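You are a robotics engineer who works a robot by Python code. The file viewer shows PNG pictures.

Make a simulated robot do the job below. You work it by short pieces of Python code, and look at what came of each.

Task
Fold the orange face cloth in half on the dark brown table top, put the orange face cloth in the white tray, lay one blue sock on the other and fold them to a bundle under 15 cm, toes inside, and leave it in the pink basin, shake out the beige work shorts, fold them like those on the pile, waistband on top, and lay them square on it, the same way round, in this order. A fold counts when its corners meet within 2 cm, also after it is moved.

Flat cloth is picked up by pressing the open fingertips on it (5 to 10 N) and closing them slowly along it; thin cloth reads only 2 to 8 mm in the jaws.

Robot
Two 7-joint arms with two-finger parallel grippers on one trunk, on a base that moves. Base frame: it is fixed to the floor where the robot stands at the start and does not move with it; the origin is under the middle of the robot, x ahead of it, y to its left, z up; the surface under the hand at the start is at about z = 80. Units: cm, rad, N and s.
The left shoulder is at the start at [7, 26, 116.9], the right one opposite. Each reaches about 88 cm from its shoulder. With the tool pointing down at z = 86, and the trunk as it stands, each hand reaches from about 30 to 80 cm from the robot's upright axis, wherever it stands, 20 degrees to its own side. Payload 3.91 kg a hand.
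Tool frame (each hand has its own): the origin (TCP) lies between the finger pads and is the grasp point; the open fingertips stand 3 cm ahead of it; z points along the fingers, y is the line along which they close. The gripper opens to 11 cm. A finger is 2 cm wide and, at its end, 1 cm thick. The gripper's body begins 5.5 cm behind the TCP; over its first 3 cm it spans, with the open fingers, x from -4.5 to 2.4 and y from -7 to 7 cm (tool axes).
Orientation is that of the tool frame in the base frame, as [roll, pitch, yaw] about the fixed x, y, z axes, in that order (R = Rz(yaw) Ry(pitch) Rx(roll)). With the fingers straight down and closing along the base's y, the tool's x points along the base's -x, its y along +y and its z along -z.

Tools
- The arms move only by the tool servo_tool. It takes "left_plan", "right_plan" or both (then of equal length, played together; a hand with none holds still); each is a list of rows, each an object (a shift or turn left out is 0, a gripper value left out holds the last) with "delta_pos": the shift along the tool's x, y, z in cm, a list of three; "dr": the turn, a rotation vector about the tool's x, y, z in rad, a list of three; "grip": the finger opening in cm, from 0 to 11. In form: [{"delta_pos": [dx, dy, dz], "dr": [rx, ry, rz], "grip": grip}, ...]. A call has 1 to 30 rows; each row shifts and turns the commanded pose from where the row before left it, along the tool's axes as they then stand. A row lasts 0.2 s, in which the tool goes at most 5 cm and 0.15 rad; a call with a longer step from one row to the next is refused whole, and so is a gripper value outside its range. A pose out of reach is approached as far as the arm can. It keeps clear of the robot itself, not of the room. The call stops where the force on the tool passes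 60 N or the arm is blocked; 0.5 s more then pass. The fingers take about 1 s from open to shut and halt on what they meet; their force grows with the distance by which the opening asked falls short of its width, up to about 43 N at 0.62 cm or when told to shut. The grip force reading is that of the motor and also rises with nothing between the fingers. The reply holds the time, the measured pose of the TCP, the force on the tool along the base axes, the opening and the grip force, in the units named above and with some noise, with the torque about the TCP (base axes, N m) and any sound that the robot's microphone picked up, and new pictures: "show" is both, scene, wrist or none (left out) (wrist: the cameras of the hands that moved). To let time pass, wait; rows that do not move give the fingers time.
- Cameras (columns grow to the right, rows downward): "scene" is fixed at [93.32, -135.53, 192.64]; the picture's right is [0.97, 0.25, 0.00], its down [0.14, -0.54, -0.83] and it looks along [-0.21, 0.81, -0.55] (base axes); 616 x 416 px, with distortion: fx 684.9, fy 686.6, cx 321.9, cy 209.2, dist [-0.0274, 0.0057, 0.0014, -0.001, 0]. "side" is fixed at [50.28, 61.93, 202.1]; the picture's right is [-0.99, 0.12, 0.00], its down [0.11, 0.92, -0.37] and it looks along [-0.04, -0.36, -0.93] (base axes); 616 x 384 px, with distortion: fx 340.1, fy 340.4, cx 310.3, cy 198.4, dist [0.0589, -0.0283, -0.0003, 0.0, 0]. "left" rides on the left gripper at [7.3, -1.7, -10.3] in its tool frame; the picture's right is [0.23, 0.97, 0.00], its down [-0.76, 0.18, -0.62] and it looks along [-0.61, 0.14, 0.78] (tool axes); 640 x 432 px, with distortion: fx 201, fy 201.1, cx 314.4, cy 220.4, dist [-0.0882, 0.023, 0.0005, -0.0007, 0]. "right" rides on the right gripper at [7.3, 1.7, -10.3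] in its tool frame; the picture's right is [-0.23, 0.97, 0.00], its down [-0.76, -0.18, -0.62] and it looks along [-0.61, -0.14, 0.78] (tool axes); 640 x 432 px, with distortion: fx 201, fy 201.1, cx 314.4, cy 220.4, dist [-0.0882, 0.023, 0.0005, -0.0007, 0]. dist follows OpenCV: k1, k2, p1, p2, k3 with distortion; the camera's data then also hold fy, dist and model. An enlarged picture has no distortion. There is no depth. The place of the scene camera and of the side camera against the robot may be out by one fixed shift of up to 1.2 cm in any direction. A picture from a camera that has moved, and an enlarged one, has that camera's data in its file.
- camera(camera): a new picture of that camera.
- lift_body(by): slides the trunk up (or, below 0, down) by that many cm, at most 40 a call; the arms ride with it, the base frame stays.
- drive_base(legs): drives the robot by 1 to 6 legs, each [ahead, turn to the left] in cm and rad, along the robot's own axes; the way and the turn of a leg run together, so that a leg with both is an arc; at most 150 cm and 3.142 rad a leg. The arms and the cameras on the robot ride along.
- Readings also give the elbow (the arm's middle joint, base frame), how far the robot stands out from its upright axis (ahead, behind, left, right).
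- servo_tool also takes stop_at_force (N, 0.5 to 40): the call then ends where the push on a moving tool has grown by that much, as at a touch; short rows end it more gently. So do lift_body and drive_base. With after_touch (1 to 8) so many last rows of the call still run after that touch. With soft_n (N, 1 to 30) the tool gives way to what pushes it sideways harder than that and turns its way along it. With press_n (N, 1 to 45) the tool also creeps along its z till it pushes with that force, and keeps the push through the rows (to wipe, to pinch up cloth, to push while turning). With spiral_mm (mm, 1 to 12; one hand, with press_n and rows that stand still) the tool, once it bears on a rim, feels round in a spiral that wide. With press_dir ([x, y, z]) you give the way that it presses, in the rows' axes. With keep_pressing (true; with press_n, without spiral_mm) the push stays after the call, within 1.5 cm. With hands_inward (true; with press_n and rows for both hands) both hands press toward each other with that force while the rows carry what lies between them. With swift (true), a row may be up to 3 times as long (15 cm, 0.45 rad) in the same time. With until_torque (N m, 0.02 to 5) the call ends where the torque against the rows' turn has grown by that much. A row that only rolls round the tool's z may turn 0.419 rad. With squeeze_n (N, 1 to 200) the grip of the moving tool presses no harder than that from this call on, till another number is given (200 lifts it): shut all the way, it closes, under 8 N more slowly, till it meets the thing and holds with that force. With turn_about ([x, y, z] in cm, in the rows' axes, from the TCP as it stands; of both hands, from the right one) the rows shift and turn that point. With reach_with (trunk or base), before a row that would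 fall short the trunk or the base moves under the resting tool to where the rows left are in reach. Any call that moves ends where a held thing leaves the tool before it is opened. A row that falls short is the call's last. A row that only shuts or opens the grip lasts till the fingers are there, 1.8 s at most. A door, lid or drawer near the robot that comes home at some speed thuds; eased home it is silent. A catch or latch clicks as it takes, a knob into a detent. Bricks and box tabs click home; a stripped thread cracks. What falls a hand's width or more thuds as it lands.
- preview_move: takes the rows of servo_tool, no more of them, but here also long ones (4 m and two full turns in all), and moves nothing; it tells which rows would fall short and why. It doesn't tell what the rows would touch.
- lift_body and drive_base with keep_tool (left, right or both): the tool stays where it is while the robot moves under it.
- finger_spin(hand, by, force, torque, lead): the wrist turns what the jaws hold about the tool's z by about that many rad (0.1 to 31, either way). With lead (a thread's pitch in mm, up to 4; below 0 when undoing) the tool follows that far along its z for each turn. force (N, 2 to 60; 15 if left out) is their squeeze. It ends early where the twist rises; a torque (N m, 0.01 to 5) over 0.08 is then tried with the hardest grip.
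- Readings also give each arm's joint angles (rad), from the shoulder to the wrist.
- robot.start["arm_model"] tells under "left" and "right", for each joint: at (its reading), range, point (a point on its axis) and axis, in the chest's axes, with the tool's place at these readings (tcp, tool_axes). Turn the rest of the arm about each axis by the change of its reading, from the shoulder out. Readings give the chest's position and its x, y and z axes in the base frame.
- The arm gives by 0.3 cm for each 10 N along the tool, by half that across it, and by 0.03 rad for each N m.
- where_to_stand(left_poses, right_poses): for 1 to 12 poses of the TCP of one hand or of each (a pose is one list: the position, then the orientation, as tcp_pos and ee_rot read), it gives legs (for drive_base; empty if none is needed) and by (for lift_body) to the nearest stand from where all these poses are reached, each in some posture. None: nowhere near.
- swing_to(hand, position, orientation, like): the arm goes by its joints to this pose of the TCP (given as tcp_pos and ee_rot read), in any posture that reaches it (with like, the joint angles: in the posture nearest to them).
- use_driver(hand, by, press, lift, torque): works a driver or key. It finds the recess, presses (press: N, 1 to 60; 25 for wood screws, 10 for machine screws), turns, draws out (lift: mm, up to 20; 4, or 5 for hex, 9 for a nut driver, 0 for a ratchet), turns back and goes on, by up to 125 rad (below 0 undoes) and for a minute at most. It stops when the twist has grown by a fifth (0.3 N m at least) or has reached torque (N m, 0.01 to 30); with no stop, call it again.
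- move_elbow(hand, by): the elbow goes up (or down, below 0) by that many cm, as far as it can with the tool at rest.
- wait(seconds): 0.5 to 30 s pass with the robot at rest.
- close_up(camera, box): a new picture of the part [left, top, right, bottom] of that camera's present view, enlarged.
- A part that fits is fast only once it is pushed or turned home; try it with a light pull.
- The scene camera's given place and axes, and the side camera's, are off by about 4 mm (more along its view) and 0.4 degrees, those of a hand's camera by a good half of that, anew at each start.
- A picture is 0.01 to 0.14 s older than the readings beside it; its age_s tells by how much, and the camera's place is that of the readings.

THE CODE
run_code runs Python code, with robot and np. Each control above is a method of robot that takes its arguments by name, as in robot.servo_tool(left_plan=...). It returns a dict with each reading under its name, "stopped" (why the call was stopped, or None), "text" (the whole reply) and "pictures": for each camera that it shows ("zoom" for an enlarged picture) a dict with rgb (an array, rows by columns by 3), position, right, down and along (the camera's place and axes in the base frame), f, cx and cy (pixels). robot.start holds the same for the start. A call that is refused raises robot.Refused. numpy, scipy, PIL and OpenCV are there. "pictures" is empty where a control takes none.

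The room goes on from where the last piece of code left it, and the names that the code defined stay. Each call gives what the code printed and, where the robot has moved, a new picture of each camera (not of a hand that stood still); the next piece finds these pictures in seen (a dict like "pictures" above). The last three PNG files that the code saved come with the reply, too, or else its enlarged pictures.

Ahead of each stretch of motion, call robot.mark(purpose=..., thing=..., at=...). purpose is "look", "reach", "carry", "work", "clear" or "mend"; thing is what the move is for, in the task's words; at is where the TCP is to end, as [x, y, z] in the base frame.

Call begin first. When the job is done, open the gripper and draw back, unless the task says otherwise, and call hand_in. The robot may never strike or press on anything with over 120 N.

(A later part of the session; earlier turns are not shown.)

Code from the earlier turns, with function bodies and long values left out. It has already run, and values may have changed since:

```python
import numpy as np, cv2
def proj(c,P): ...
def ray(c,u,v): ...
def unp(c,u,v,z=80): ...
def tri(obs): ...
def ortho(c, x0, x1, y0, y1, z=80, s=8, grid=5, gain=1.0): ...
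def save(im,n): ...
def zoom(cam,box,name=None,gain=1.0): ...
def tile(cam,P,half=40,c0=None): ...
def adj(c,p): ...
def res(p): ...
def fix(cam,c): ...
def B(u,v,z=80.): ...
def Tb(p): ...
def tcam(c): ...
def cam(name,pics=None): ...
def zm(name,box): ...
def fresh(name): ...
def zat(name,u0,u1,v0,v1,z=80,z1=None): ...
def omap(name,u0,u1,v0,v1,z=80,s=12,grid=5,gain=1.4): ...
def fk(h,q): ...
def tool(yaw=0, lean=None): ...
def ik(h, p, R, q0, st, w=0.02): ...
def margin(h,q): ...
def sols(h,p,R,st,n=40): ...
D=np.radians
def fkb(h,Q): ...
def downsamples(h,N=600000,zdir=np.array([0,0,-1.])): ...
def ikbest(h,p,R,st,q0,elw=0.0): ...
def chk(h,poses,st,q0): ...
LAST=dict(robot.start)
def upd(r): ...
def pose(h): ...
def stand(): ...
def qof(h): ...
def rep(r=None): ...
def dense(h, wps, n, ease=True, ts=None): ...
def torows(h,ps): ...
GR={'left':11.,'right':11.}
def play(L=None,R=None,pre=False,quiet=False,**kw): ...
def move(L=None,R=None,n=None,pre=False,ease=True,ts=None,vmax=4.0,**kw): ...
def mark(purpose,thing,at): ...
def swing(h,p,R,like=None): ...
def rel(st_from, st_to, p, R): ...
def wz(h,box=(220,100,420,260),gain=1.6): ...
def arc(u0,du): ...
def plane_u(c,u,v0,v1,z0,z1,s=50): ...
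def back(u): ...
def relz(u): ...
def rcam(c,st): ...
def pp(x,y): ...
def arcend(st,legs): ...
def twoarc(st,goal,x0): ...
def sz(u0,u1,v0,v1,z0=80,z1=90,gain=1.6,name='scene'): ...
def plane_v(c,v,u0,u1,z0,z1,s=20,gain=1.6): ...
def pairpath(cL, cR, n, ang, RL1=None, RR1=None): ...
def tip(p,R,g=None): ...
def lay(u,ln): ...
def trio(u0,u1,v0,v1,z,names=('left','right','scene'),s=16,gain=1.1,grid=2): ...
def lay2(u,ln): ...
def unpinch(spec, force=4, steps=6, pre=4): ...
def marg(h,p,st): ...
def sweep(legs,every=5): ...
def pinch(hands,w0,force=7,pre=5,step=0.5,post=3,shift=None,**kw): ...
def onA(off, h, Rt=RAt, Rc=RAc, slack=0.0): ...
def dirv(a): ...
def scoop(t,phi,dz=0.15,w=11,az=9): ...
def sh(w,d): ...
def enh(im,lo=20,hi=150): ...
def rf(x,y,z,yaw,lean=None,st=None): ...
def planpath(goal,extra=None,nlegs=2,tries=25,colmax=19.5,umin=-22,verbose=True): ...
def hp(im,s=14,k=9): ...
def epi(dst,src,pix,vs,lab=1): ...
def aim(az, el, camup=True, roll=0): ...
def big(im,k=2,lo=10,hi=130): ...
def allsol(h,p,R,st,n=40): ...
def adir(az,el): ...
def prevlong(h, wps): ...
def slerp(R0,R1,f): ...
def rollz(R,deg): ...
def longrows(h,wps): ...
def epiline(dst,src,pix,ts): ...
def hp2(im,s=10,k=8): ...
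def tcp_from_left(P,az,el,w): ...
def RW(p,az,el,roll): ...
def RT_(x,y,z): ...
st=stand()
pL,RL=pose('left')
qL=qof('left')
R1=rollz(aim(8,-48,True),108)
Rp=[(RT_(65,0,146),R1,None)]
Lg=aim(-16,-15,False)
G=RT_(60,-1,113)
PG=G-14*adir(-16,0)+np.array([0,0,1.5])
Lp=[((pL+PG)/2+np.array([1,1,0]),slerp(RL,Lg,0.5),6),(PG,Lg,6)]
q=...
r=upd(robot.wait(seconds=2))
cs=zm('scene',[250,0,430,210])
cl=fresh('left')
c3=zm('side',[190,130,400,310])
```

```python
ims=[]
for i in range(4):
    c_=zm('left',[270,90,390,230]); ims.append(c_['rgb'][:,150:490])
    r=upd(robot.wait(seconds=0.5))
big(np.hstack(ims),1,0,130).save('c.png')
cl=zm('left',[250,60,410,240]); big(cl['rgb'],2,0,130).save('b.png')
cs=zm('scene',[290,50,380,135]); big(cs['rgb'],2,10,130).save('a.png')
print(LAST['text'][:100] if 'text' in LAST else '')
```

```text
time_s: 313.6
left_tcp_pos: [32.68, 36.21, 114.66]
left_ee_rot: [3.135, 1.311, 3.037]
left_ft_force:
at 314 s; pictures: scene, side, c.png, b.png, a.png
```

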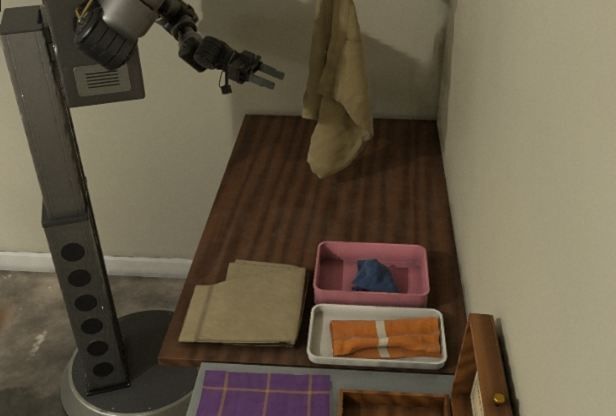

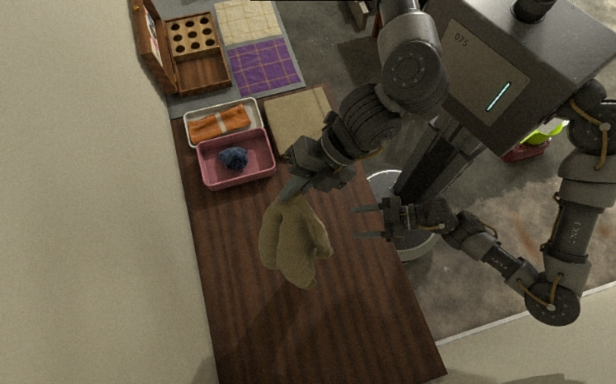

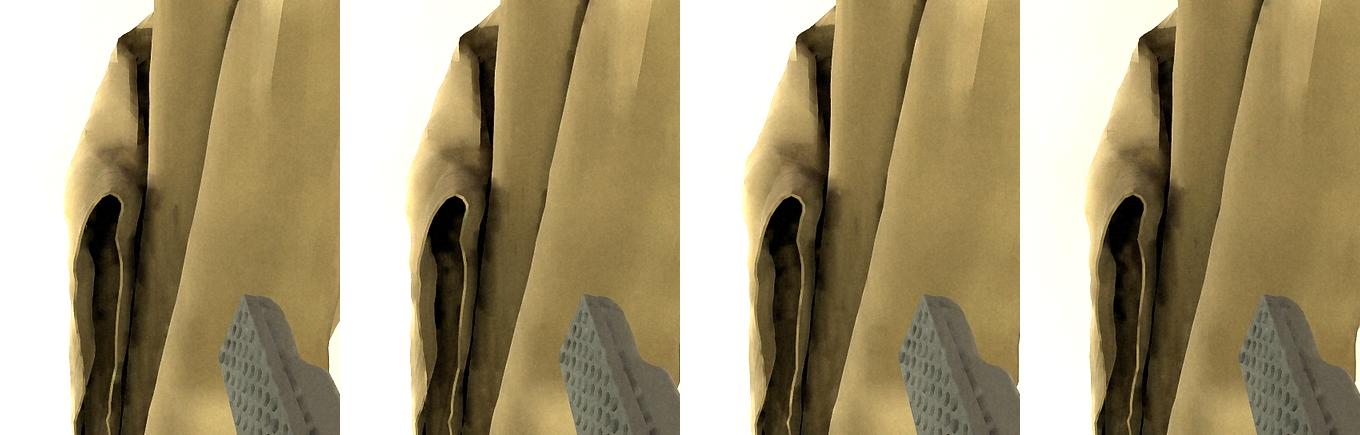

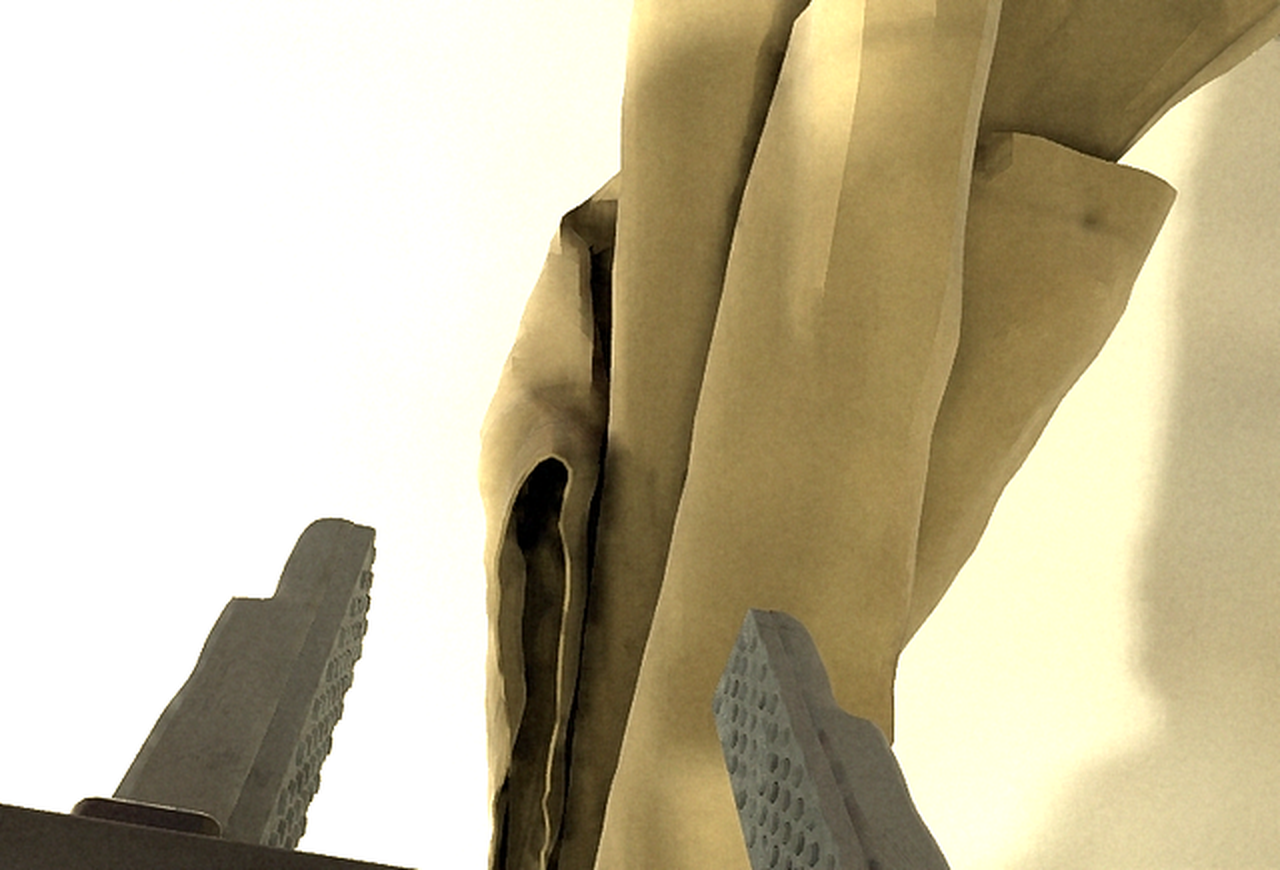

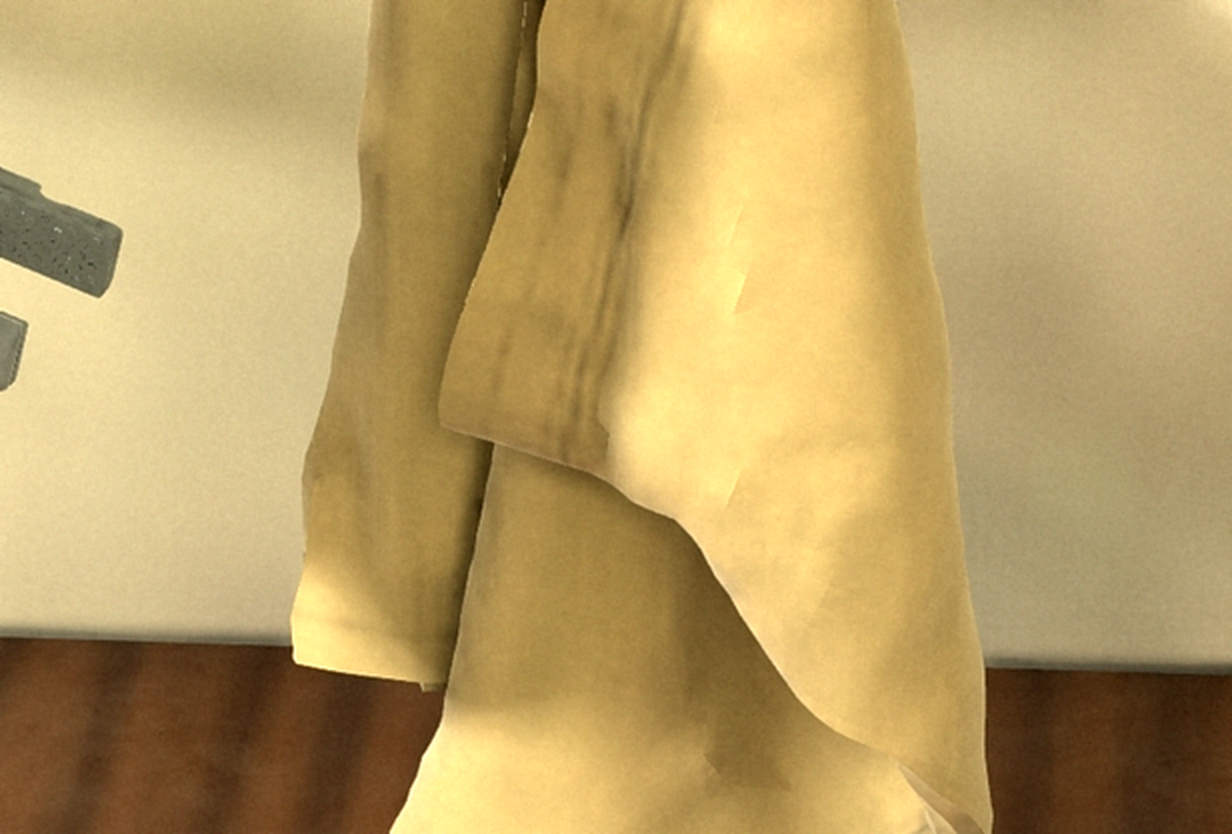

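```python
P2,e=tri([(cs,441/2,426/2),(cl,550/2,457/2)]); print('corner',P2,e)
def at_u(c,px,py,u):
    o=np.array(c['position']); d=np.array(ray(c,px/2,py/2)).ravel(); return o+d*(u-o[0])/d[0]
def at_v(c,px,py,v):
    o=np.array(c['position']); d=np.array(ray(c,px/2,py/2)).ravel(); return o+d*(v-o[1])/d[1]
print('band line/seam',at_v(cs,575,465,P2[1]-1), at_v(cs,675,520,P2[1]-1.5))
print('rim up',at_v(cs,470,290,P2[1]),at_v(cs,530,120,P2[1]))
for nm,px,py in [('rim in',562,530),('rim in2',568,620),('rim out',497,560),('crevice',603,470),('crevice2',588,600),('band outer',482,440)]:
    print(nm,[tuple(at_u(cl,px,py,P2[0]+du).round(1)) for du in (0,2,4)])
for nm,px,py in [('legA edge',690,470),('legA edge',665,600),('legA edge',625,750),('legA left',930,440)]:
    print(nm,[tuple(at_u(cl,px,py,P2[0]+du).round(1)) for du in (-4,-2,0,2)])
print('mid lobe front',at_v(cs,492,450,P2[1]+2.5),'legA front',at_v(cs,345,310,P2[1]+6),at_v(cs,360,200,P2[1]+6),at_v(cs,293,655,P2[1]+7))
cr=zm('right',[380,0,640,130]); big(cr['rgb'],2,10,150).save('a.png')
```

```text
corner [ 53.03  25.36 111.98] [np.float64(0.06503276289080547), np.float64(0.06503276289080252)]
band line/seam [ 56.89  24.36 111.29] [ 59.76  23.86 109.92]
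rim up [ 53.86  25.36 116.06] [ 55.54  25.36 121.12]
rim in [(np.float64(53.0), np.float64(26.2), np.float64(113.9)), (np.float64(55.0), np.float64(25.8), np.float64(114.1)), (np.float64(57.0), np.float64(25.4), np.float64(114.4))]
rim in2 [(np.float64(53.0), np.float64(26.9), np.float64(116.3)), (np.float64(55.0), np.float64(26.6), np.float64(116.8)), (np.float64(57.0), np.float64(26.2), np.float64(117.2))]
rim out [(np.float64(53.0), np.float64(24.5), np.float64(115.2)), (np.float64(55.0), np.float64(23.9), np.float64(115.5)), (np.float64(57.0), np.float64(23.4), np.float64(115.9))]
crevice [(np.float64(53.0), np.float64(26.9), np.float64(112.0)), (np.float64(55.0), np.float64(26.6), np.float64(112.2)), (np.float64(57.0), np.float64(26.3), np.float64(112.3))]
crevice2 [(np.float64(53.0), np.float64(27.3), np.float64(115.6)), (np.float64(55.0), np.float64(27.0), np.float64(116.0)), (np.float64(57.0), np.float64(26.7), np.float64(116.4))]
band outer [(np.float64(53.0), np.float64(23.4), np.float64(112.0)), (np.float64(55.0), np.float64(22.8), np.float64(112.2)), (np.float64(57.0), np.float64(22.2), np.float64(112.3))]
legA edge [(np.float64(49.0), np.float64(29.5), np.float64(111.3)), (np.float64(51.0), np.float64(29.4), np.float64(111.4)), (np.float64(53.0), np.float64(29.2), np.float64(111.5)), (np.float64(55.0), np.float64(29.1), np.float64(111.6))]
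legA edge [(np.float64(49.0), np.float64(29.8), np.float64(114.3)), (np.float64(51.0), np.float64(29.6), np.float64(114.6)), (np.float64(53.0), np.float64(29.5), np.float64(115.0)), (np.float64(55.0), np.float64(29.4), np.float64(115.4))]
legA edge [(np.float64(49.0), np.float64(29.8), np.float64(118.2)), (np.float64(51.0), np.float64(29.6), np.float64(119.0)), (np.float64(53.0), np.float64(29.5), np.float64(119.7)), (np.float64(55.0), np.float64(29.4), np.float64(120.4))]
legA left [(np.float64(49.0), np.float64(34.4), np.float64(109.5)), (np.float64(51.0), np.float64(34.6), np.float64(109.5)), (np.float64(53.0), np.float64(34.9), np.float64(109.4)), (np.float64(55.0), np.float64(35.2), np.float64(109.3))]
mid lobe front [ 54.29  27.86 110.05] legA front [ 49.77  31.36 112.72] [ 50.25  31.36 116.12] [ 47.94  32.36 101.06]
at 314 s; pictures: a.png
```

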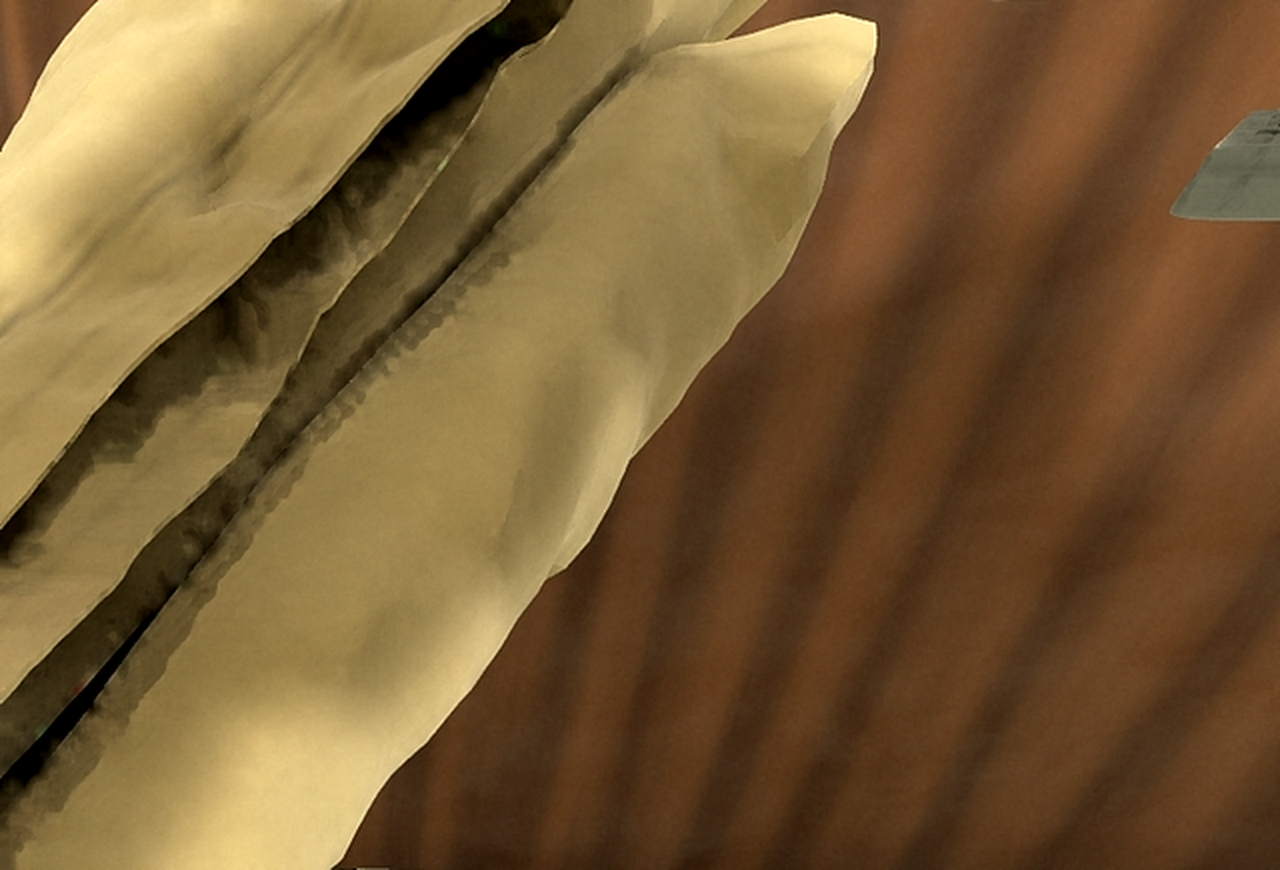

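```python
Ws=[tcp_from_left(P,-16,-15,w) for P,w in [((50.0,27.9,114.8),5.2),((54.0,26.8,113.9),5.0),((54.9,25.3,113.7),5.0),((57.4,24.2,113.1),5.0)]]
for w in Ws: print(w[0])
r=move(L=Ws,n=22,ts=[0.36,0.62,0.8,1.0],pre=True)
if 'every row' in r['text']:
    mark('reach','beige work shorts (second waistband corner)',Ws[-1][0])
    r=move(L=Ws,n=22,ts=[0.36,0.62,0.8,1.0])
cl=zm('left',[230,90,410,260]); big(cl['rgb'],2,0,110).save('b.png')
cs=zm('scene',[290,50,380,135]); big(cs['rgb'],2,10,130).save('a.png')
```

```text
[ 46.5   26.2  115.58]
[ 50.53  25.2  114.68]
[ 51.43  23.7  114.48]
[ 53.93  22.6  113.88]
every row is in reach
{'left_plan': (np.float64(1.33), np.float64(0.001), 22)}
left joints allow a turn about the tool's z of: [4.712, -2.793]
L [ 53.98  22.62 113.92] z [ 0.93 -0.26 -0.26] yaw -16 open 5.16 gf 0.1 F [-0.62 -0.6   1.  ] q [ 0.97  0.35 -1.58  1.75  0.31 -0.73  1.  ] el [ 17.91  52.2  121.8 ]
R [ 56.43  28.37 146.26] z [ 0.67  0.1  -0.74] yaw 74 open 0.33 gf 43.4 F [-0.2   0.04 -2.4 ] q [ 2.36 -0.2  -2.07  1.23 -1.25  0.2   1.93] el [ 33.74   2.54 167.2 ]
stand -3.6 5.0 21.3 z 142.4 t 318.5
at 319 s; pictures: scene, left, side, b.png, a.png
```

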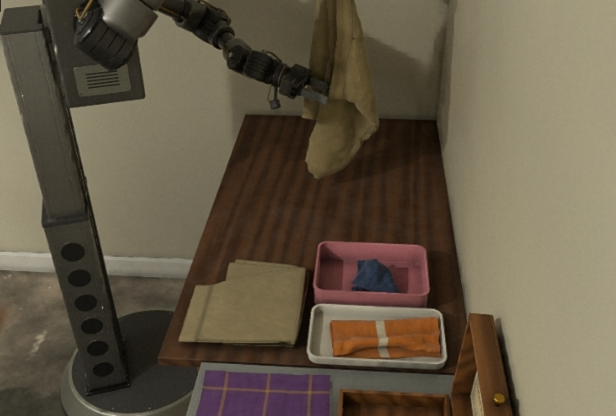

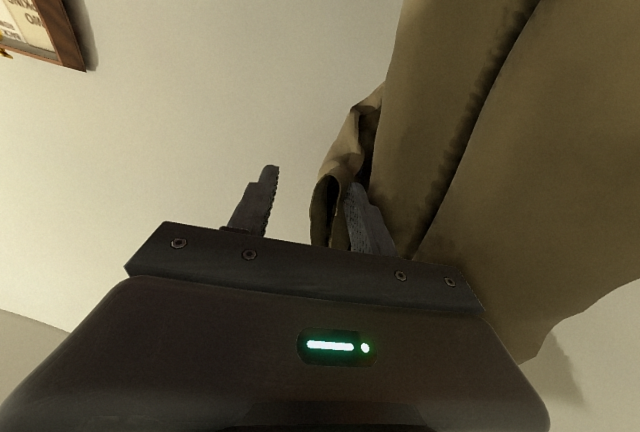

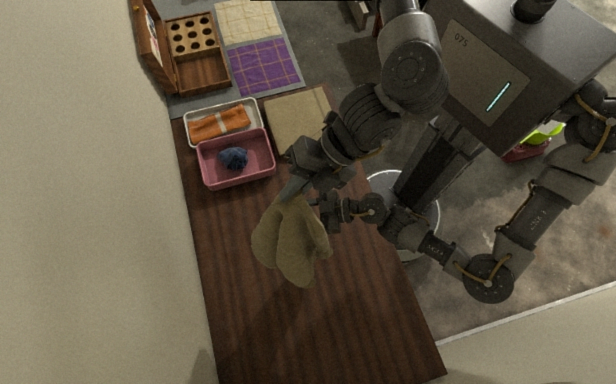

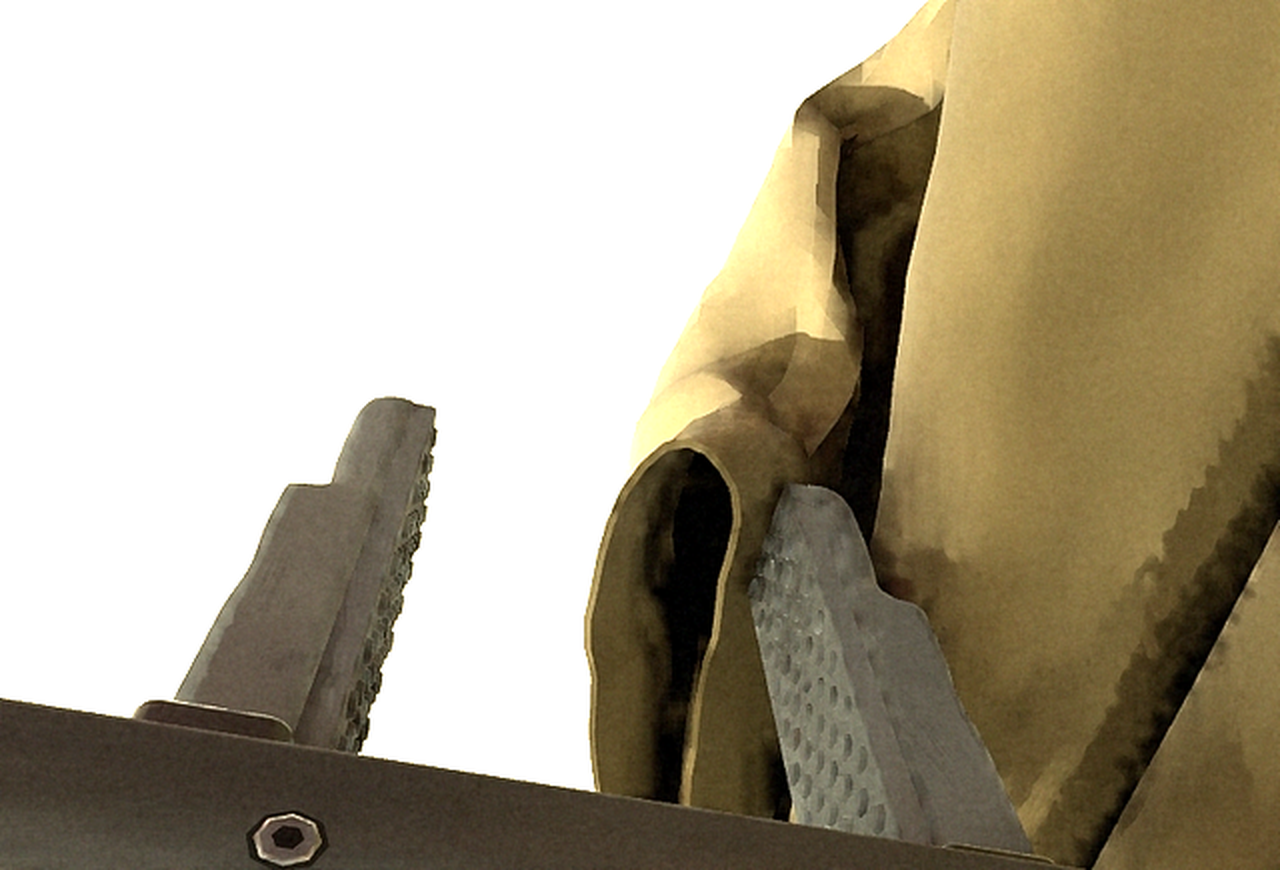

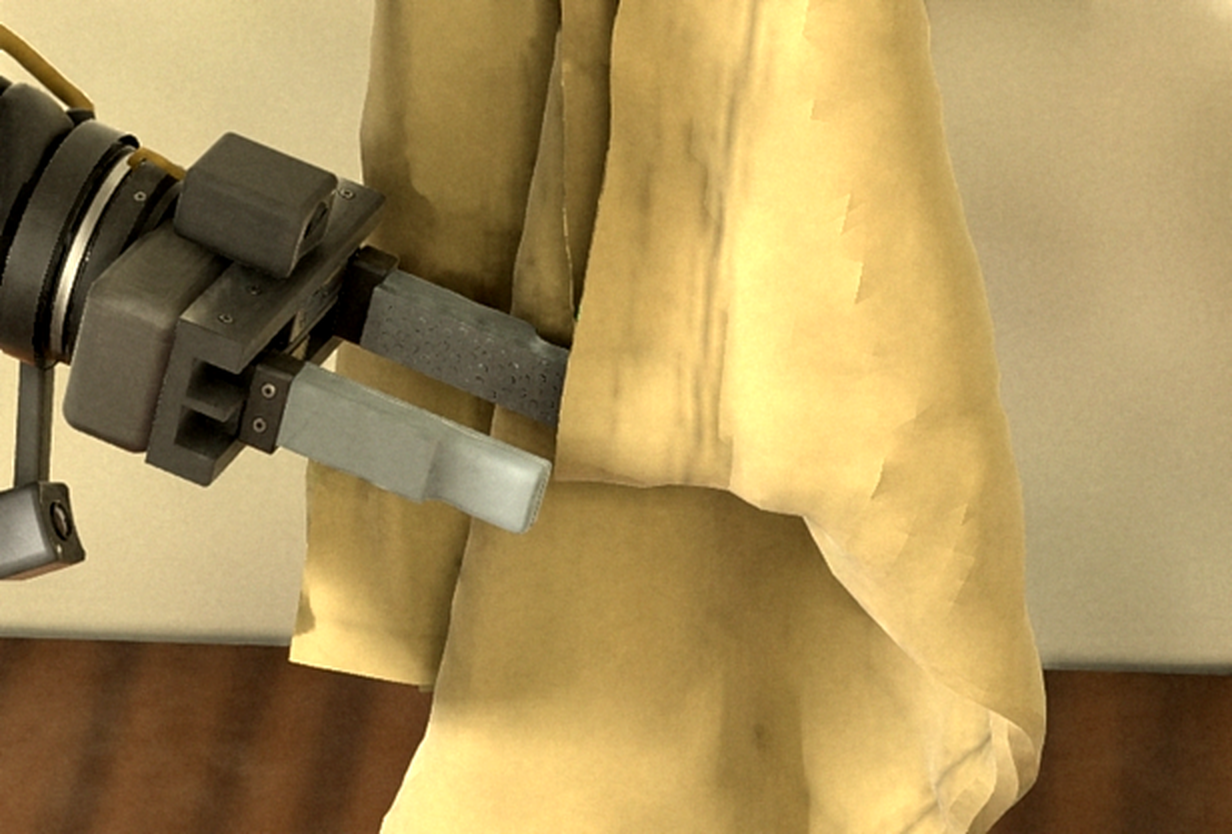

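```python
print(tri([(cs,556/2,478/2),(cl,688/2,446/2)]))
pR,RR=pose('right')
Wl=tcp_from_left((57.8,25.6,113.0),-16,-15,5.6)
r=move(L=[Wl],R=[(pR+np.array([-1.5,-1.5,0]),None,None)],n=9,pre=True)
if 'every row' in r['text']:
    r=move(L=[Wl],R=[(pR+np.array([-1.5,-1.5,0]),None,None)],n=9)
cl=zm('left',[230,90,410,260]); big(cl['rgb'],2,0,110).save('b.png')
cs=zm('scene',[290,50,380,135]); big(cs['rgb'],2,10,130).save('a.png')
```

```text
(array([ 56.45,  22.73, 111.71]), [np.float64(0.07000016252117063), np.float64(0.0700001625212327)])
every row is in reach
{'left_plan': (np.float64(0.16), np.float64(0.001), 9), 'right_plan': (np.float64(0.3), np.float64(0.0), 9)}
left joints allow a turn about the tool's z of: [4.712, -2.793] | right joints allow a turn about the tool's z of: [1.047, -1.92]
L [ 54.16  23.69 113.77] z [ 0.93 -0.27 -0.26] yaw -16 open 5.46 gf 0.1 F [-0.44 -0.73  0.6 ] q [ 0.97  0.37 -1.57  1.74  0.28 -0.71  1.03] el [ 17.53  52.88 122.  ]
R [ 54.9   26.9  146.24] z [ 0.67  0.09 -0.74] yaw 74 open 0.33 gf 43.5 F [-0.32  0.47 -2.2 ] q [ 2.4  -0.16 -2.06  1.36 -1.25  0.19  2.  ] el [ 33.55   0.95 168.5 ]
stand -3.6 5.0 21.3 z 142.5 t 321.3
at 322 s; pictures: scene, right, left, side, b.png, a.png
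```

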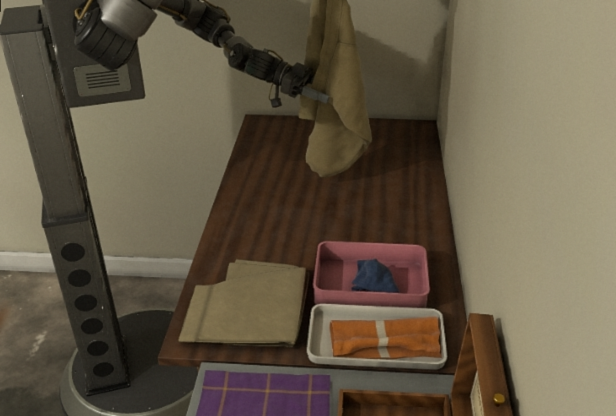

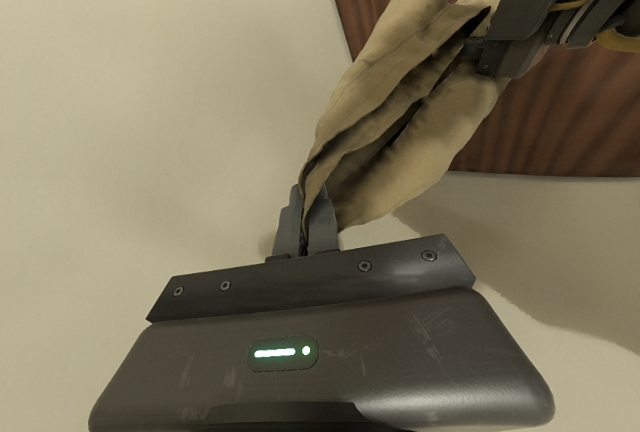

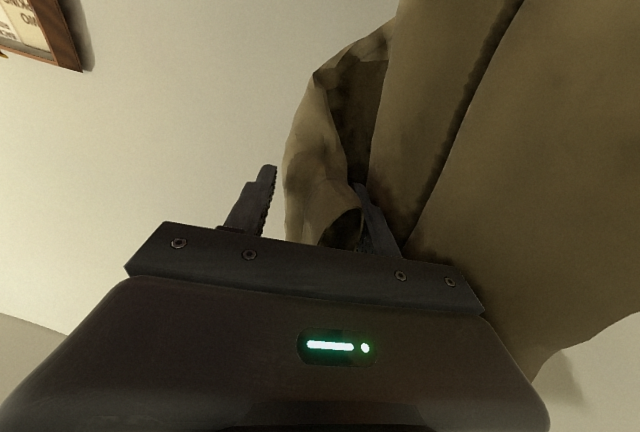

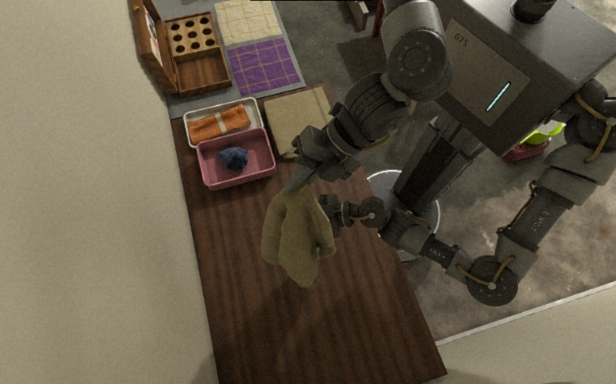

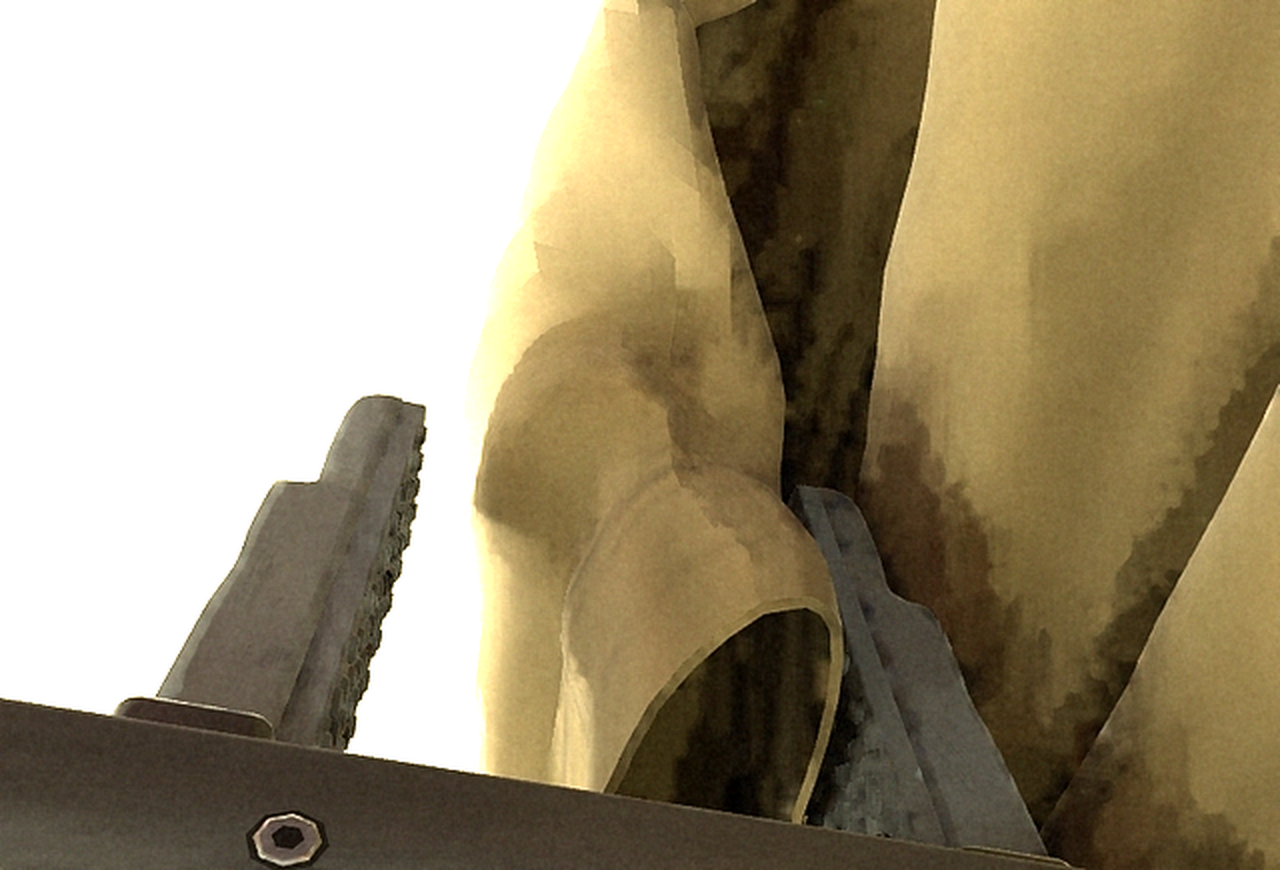

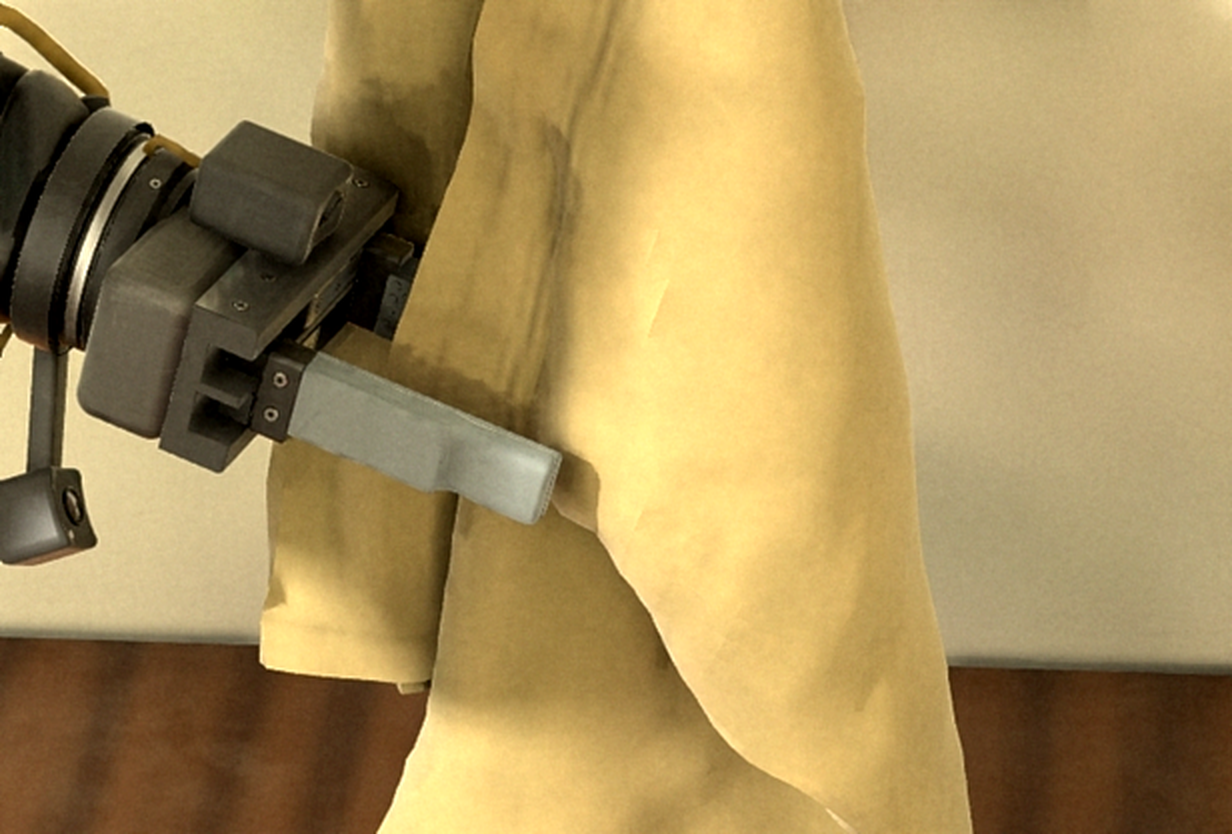

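```python
pL,RL=pose('left')
left=np.array([-np.sin(D(-16)),np.cos(D(-16)),0])
tgt=pL+1.3*left-1.1*RL[:,2]
ps=[(pL+(tgt-pL)*min(1,(i+1)/4),RL,g) for i,g in enumerate([4.8,3.8,2.6,1.4,0,0,0,0])]
r=play(L=ps)
cl=zm('left',[230,90,410,260]); big(cl['rgb'],2,0,110).save('b.png')
cs=zm('scene',[290,50,380,135]); big(cs['rgb'],2,10,130).save('a.png')
```

```text
left_mean force: [-0.13, -0.93, 0.83] | right_mean force: [-0.23, 0.32, -2.37] | left joints allow a turn about the tool's z of: [4.712, -2.793]
L [ 53.55  25.26 114.  ] z [ 0.93 -0.26 -0.26] yaw -16 open 0.39 gf 7.7 F [-0.28 -0.96  0.8 ] q [ 0.97  0.41 -1.56  1.77  0.28 -0.69  1.03] el [ 16.53  54.08 122.2 ]
R [ 54.94  26.9  146.21] z [ 0.67  0.09 -0.74] yaw 74 open 0.33 gf 42.7 F [-0.14  0.33 -2.3 ] q [ 2.39 -0.16 -2.06  1.36 -1.25  0.19  2.  ] el [ 33.56   1.04 168.5 ]
stand -3.6 5.0 21.3 z 142.5 t 331.5
at 332 s; pictures: scene, left, side, b.png, a.png
```

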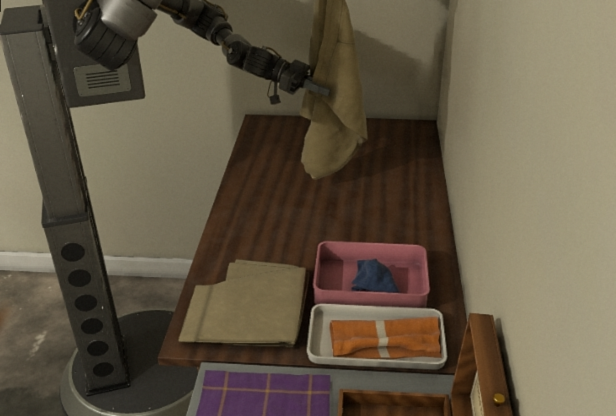

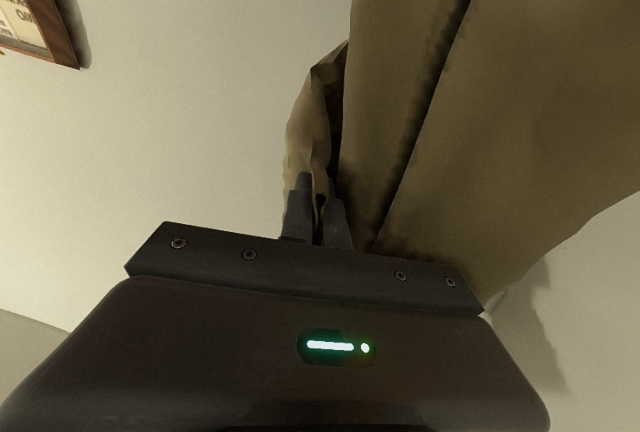

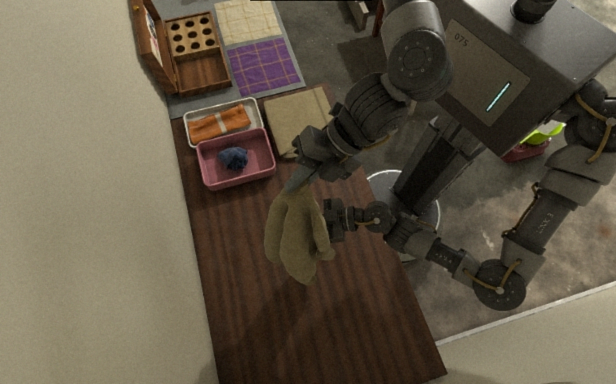

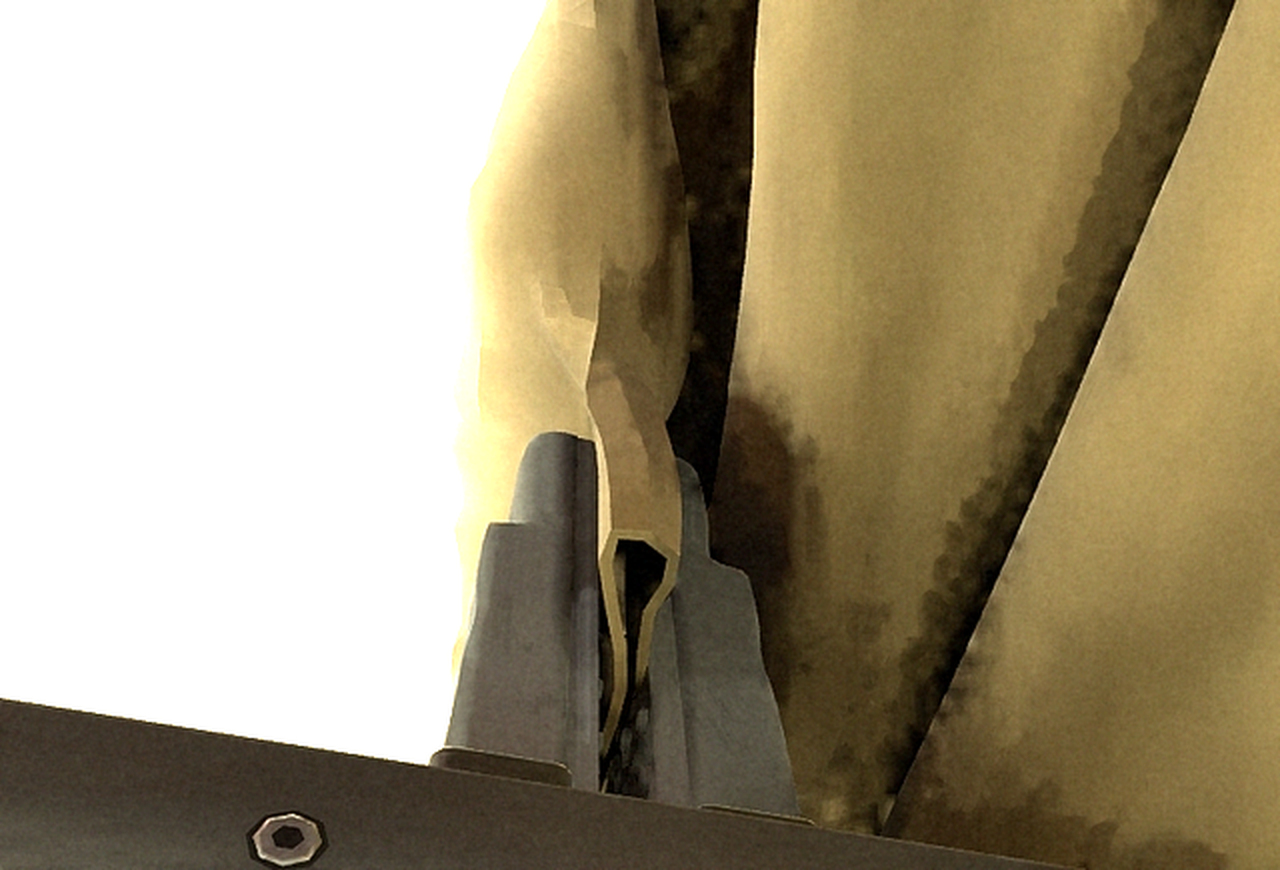

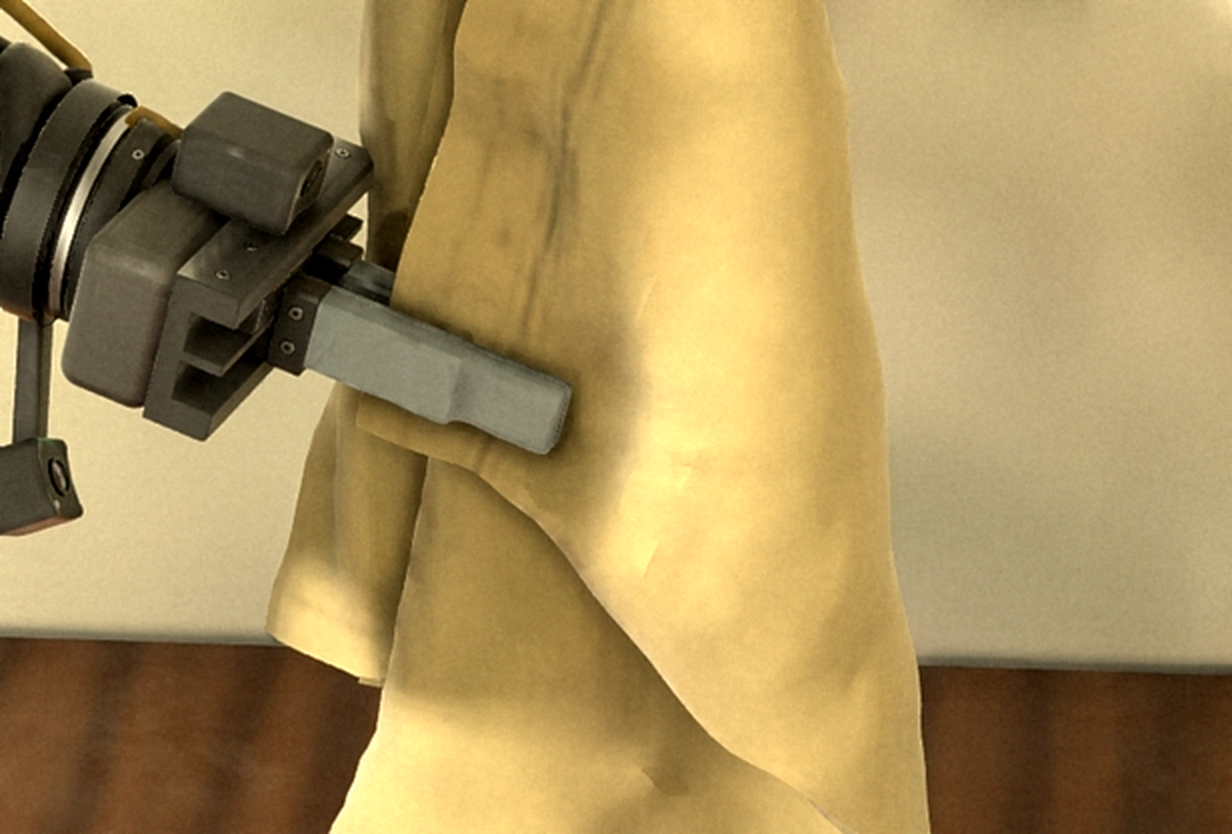

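```python
print(LAST['text']); print(GR)
import dis
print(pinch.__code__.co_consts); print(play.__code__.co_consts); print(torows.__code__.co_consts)
```

```text
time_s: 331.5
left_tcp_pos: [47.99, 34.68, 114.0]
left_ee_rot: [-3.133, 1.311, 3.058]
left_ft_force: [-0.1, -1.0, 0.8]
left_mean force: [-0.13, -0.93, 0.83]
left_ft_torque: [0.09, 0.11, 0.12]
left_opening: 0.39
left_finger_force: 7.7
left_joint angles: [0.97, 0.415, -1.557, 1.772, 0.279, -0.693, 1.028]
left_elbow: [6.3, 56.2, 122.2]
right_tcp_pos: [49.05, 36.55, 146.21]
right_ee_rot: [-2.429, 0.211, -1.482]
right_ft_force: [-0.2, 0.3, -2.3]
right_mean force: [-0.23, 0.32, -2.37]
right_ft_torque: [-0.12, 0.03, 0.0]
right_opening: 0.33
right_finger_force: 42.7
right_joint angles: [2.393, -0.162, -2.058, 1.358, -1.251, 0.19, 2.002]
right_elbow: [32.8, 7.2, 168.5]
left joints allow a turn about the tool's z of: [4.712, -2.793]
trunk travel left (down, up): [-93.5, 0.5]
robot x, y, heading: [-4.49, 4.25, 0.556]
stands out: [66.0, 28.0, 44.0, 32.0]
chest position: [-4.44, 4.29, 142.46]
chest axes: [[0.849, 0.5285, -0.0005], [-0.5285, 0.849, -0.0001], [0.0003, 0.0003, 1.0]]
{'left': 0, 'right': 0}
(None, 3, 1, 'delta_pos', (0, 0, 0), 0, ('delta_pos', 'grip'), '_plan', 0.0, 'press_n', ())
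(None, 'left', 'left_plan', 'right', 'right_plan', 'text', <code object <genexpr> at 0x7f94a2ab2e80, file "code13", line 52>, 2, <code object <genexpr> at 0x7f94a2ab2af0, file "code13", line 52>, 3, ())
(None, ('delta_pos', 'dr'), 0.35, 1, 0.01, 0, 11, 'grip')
at 332 s; pictures: none, as the robot has not moved
```

```python
r=upd(robot.servo_tool(left_plan=[{'delta_pos':[0,0,0],'grip':0}]*2,squeeze_n=200)); rep(r); print(r['text'][:60])
```

```text
left_mean force: [-0.14, -0.95, 0.83] | right_mean force: [-0.22, 0.33, -2.37] | left joints allow a turn about the tool's z of: [4.712, -2.793]
L [ 53.55  25.26 114.  ] z [ 0.93 -0.26 -0.26] yaw -16 open 0.39 gf 7.6 F [-0.38 -0.95  0.9 ] q [ 0.97  0.41 -1.56  1.77  0.28 -0.69  1.03] el [ 16.53  54.08 122.2 ]
R [ 54.94  26.9  146.21] z [ 0.67  0.09 -0.74] yaw 74 open 0.33 gf 42.2 F [-0.12  0.43 -2.2 ] q [ 2.39 -0.16 -2.06  1.36 -1.25  0.19  2.  ] el [ 33.56   1.04 168.5 ]
stand -3.6 5.0 21.3 z 142.5 t 332.1
time_s: 332.1
left_tcp_pos: [47.99, 34.68, 114.0]
left_ee_ro
at 332 s; pictures: scene, side
```

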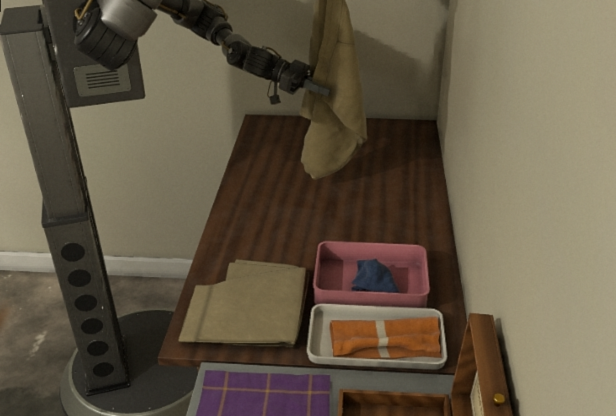

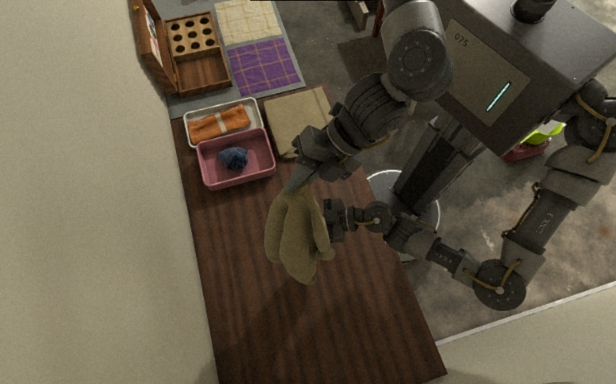

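```python
st=stand(); pR,RR=pose('right'); pL,RL=pose('left')
def RU(p,az,el,roll): return (np.array(p,float),rollz(aim(az,el,True),roll),None)
def LW(p,az,el,roll): return (np.array(p,float),rollz(aim(az,el,False),roll),None)
Lp=[LW((44,27,119),-16,-17,20),LW((45,37,128),-10,-22,55),LW((51,42.5,138),0,-28,90)]
print(Lp[-1][1])
for az,el,roll in [(68,-20,200),(68,-20,240),(68,-20,270),(60,-10,270),(75,-10,270),(60,-10,290),(75,-25,270)]:
    Rp=[RU((55,24,144),25,-40,108+(roll-108)*0.3),RU((54,18,141),47,-30,108+(roll-108)*0.65),RU((53,11.5,139),az,el,roll)]
    print(az,el,roll); r=move(L=Lp,R=Rp,n=30,pre=True,ease=False)
```

```text
[[-0.    0.47  0.88]
 [ 1.    0.    0.  ]
 [-0.    0.88 -0.47]]
68 -20 200
every row is in reach
{'left_plan': (np.float64(2.01), np.float64(0.051), 30), 'right_plan': (np.float64(0.69), np.float64(0.047), 30)}
68 -20 240
every row is in reach
{'left_plan': (np.float64(2.01), np.float64(0.051), 30), 'right_plan': (np.float64(0.71), np.float64(0.066), 30)}
68 -20 270
right hand would fall short: row 16, 17, 18, 19, 21, 23, 25, 27, 28, 29, 30 (row 16: joint 5, 7 at its end (1 is at the shoulder); short by 0.8 cm and 0.087 rad; another posture of the arm reaches the last pose; with reach_with the robot looks for a place from which the rows are in reach)
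{'left_plan': (np.float64(2.01), np.float64(0.051), 30), 'right_plan': (np.float64(0.71), np.float64(0.081), 30)}
60 -10 270
right hand would fall short: row 15, 16, 17, 18, 20, 22, 24, 26, 28, 30 (row 15: joint 5, 7 at its end (1 is at the shoulder); short by 0.5 cm and 0.052 rad; another posture of the arm reaches the last pose; with reach_with the robot looks for a place from which the rows are in reach)
{'left_plan': (np.float64(2.01), np.float64(0.051), 30), 'right_plan': (np.float64(0.73), np.float64(0.084), 30)}
75 -10 270
right hand would fall short: row 15, 16, 17, 18, 29 (row 15: joint 5, 7 at its end (1 is at the shoulder); short by 0.5 cm and 0.052 rad; another posture of the arm reaches the last pose; with reach_with the robot looks for a place from which the rows are in reach)
{'left_plan': (np.float64(2.01), np.float64(0.051), 30), 'right_plan': (np.float64(0.73), np.float64(0.084), 30)}
60 -10 290
right hand would fall short: row 13, 14, 15, 16, 17, 18, 19, 20, 21, 22, 23, 24, 25, 26, 27, 28, 29, 30 (row 13: joint 5, 7 at its end (1 is at the shoulder); short by 0.8 cm and 0.105 rad; another posture of the arm reaches the last pose; with reach_with the robot looks for a place from which the rows are in reach)
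{'left_plan': (np.float64(2.01), np.float64(0.051), 30), 'right_plan': (np.float64(0.73), np.float64(0.095), 30)}
75 -25 270
right hand would fall short: row 16, 17, 18, 19, 21, 23, 25, 27, 29 (row 16: joint 5, 7 at its end (1 is at the shoulder); short by 0.8 cm and 0.087 rad; another posture of the arm reaches the last pose; with reach_with the robot looks for a place from which the rows are in reach)
{'left_plan': (np.float64(2.01), np.float64(0.051), 30), 'right_plan': (np.float64(0.7), np.float64(0.08), 30)}
at 332 s; pictures: scene, side
```

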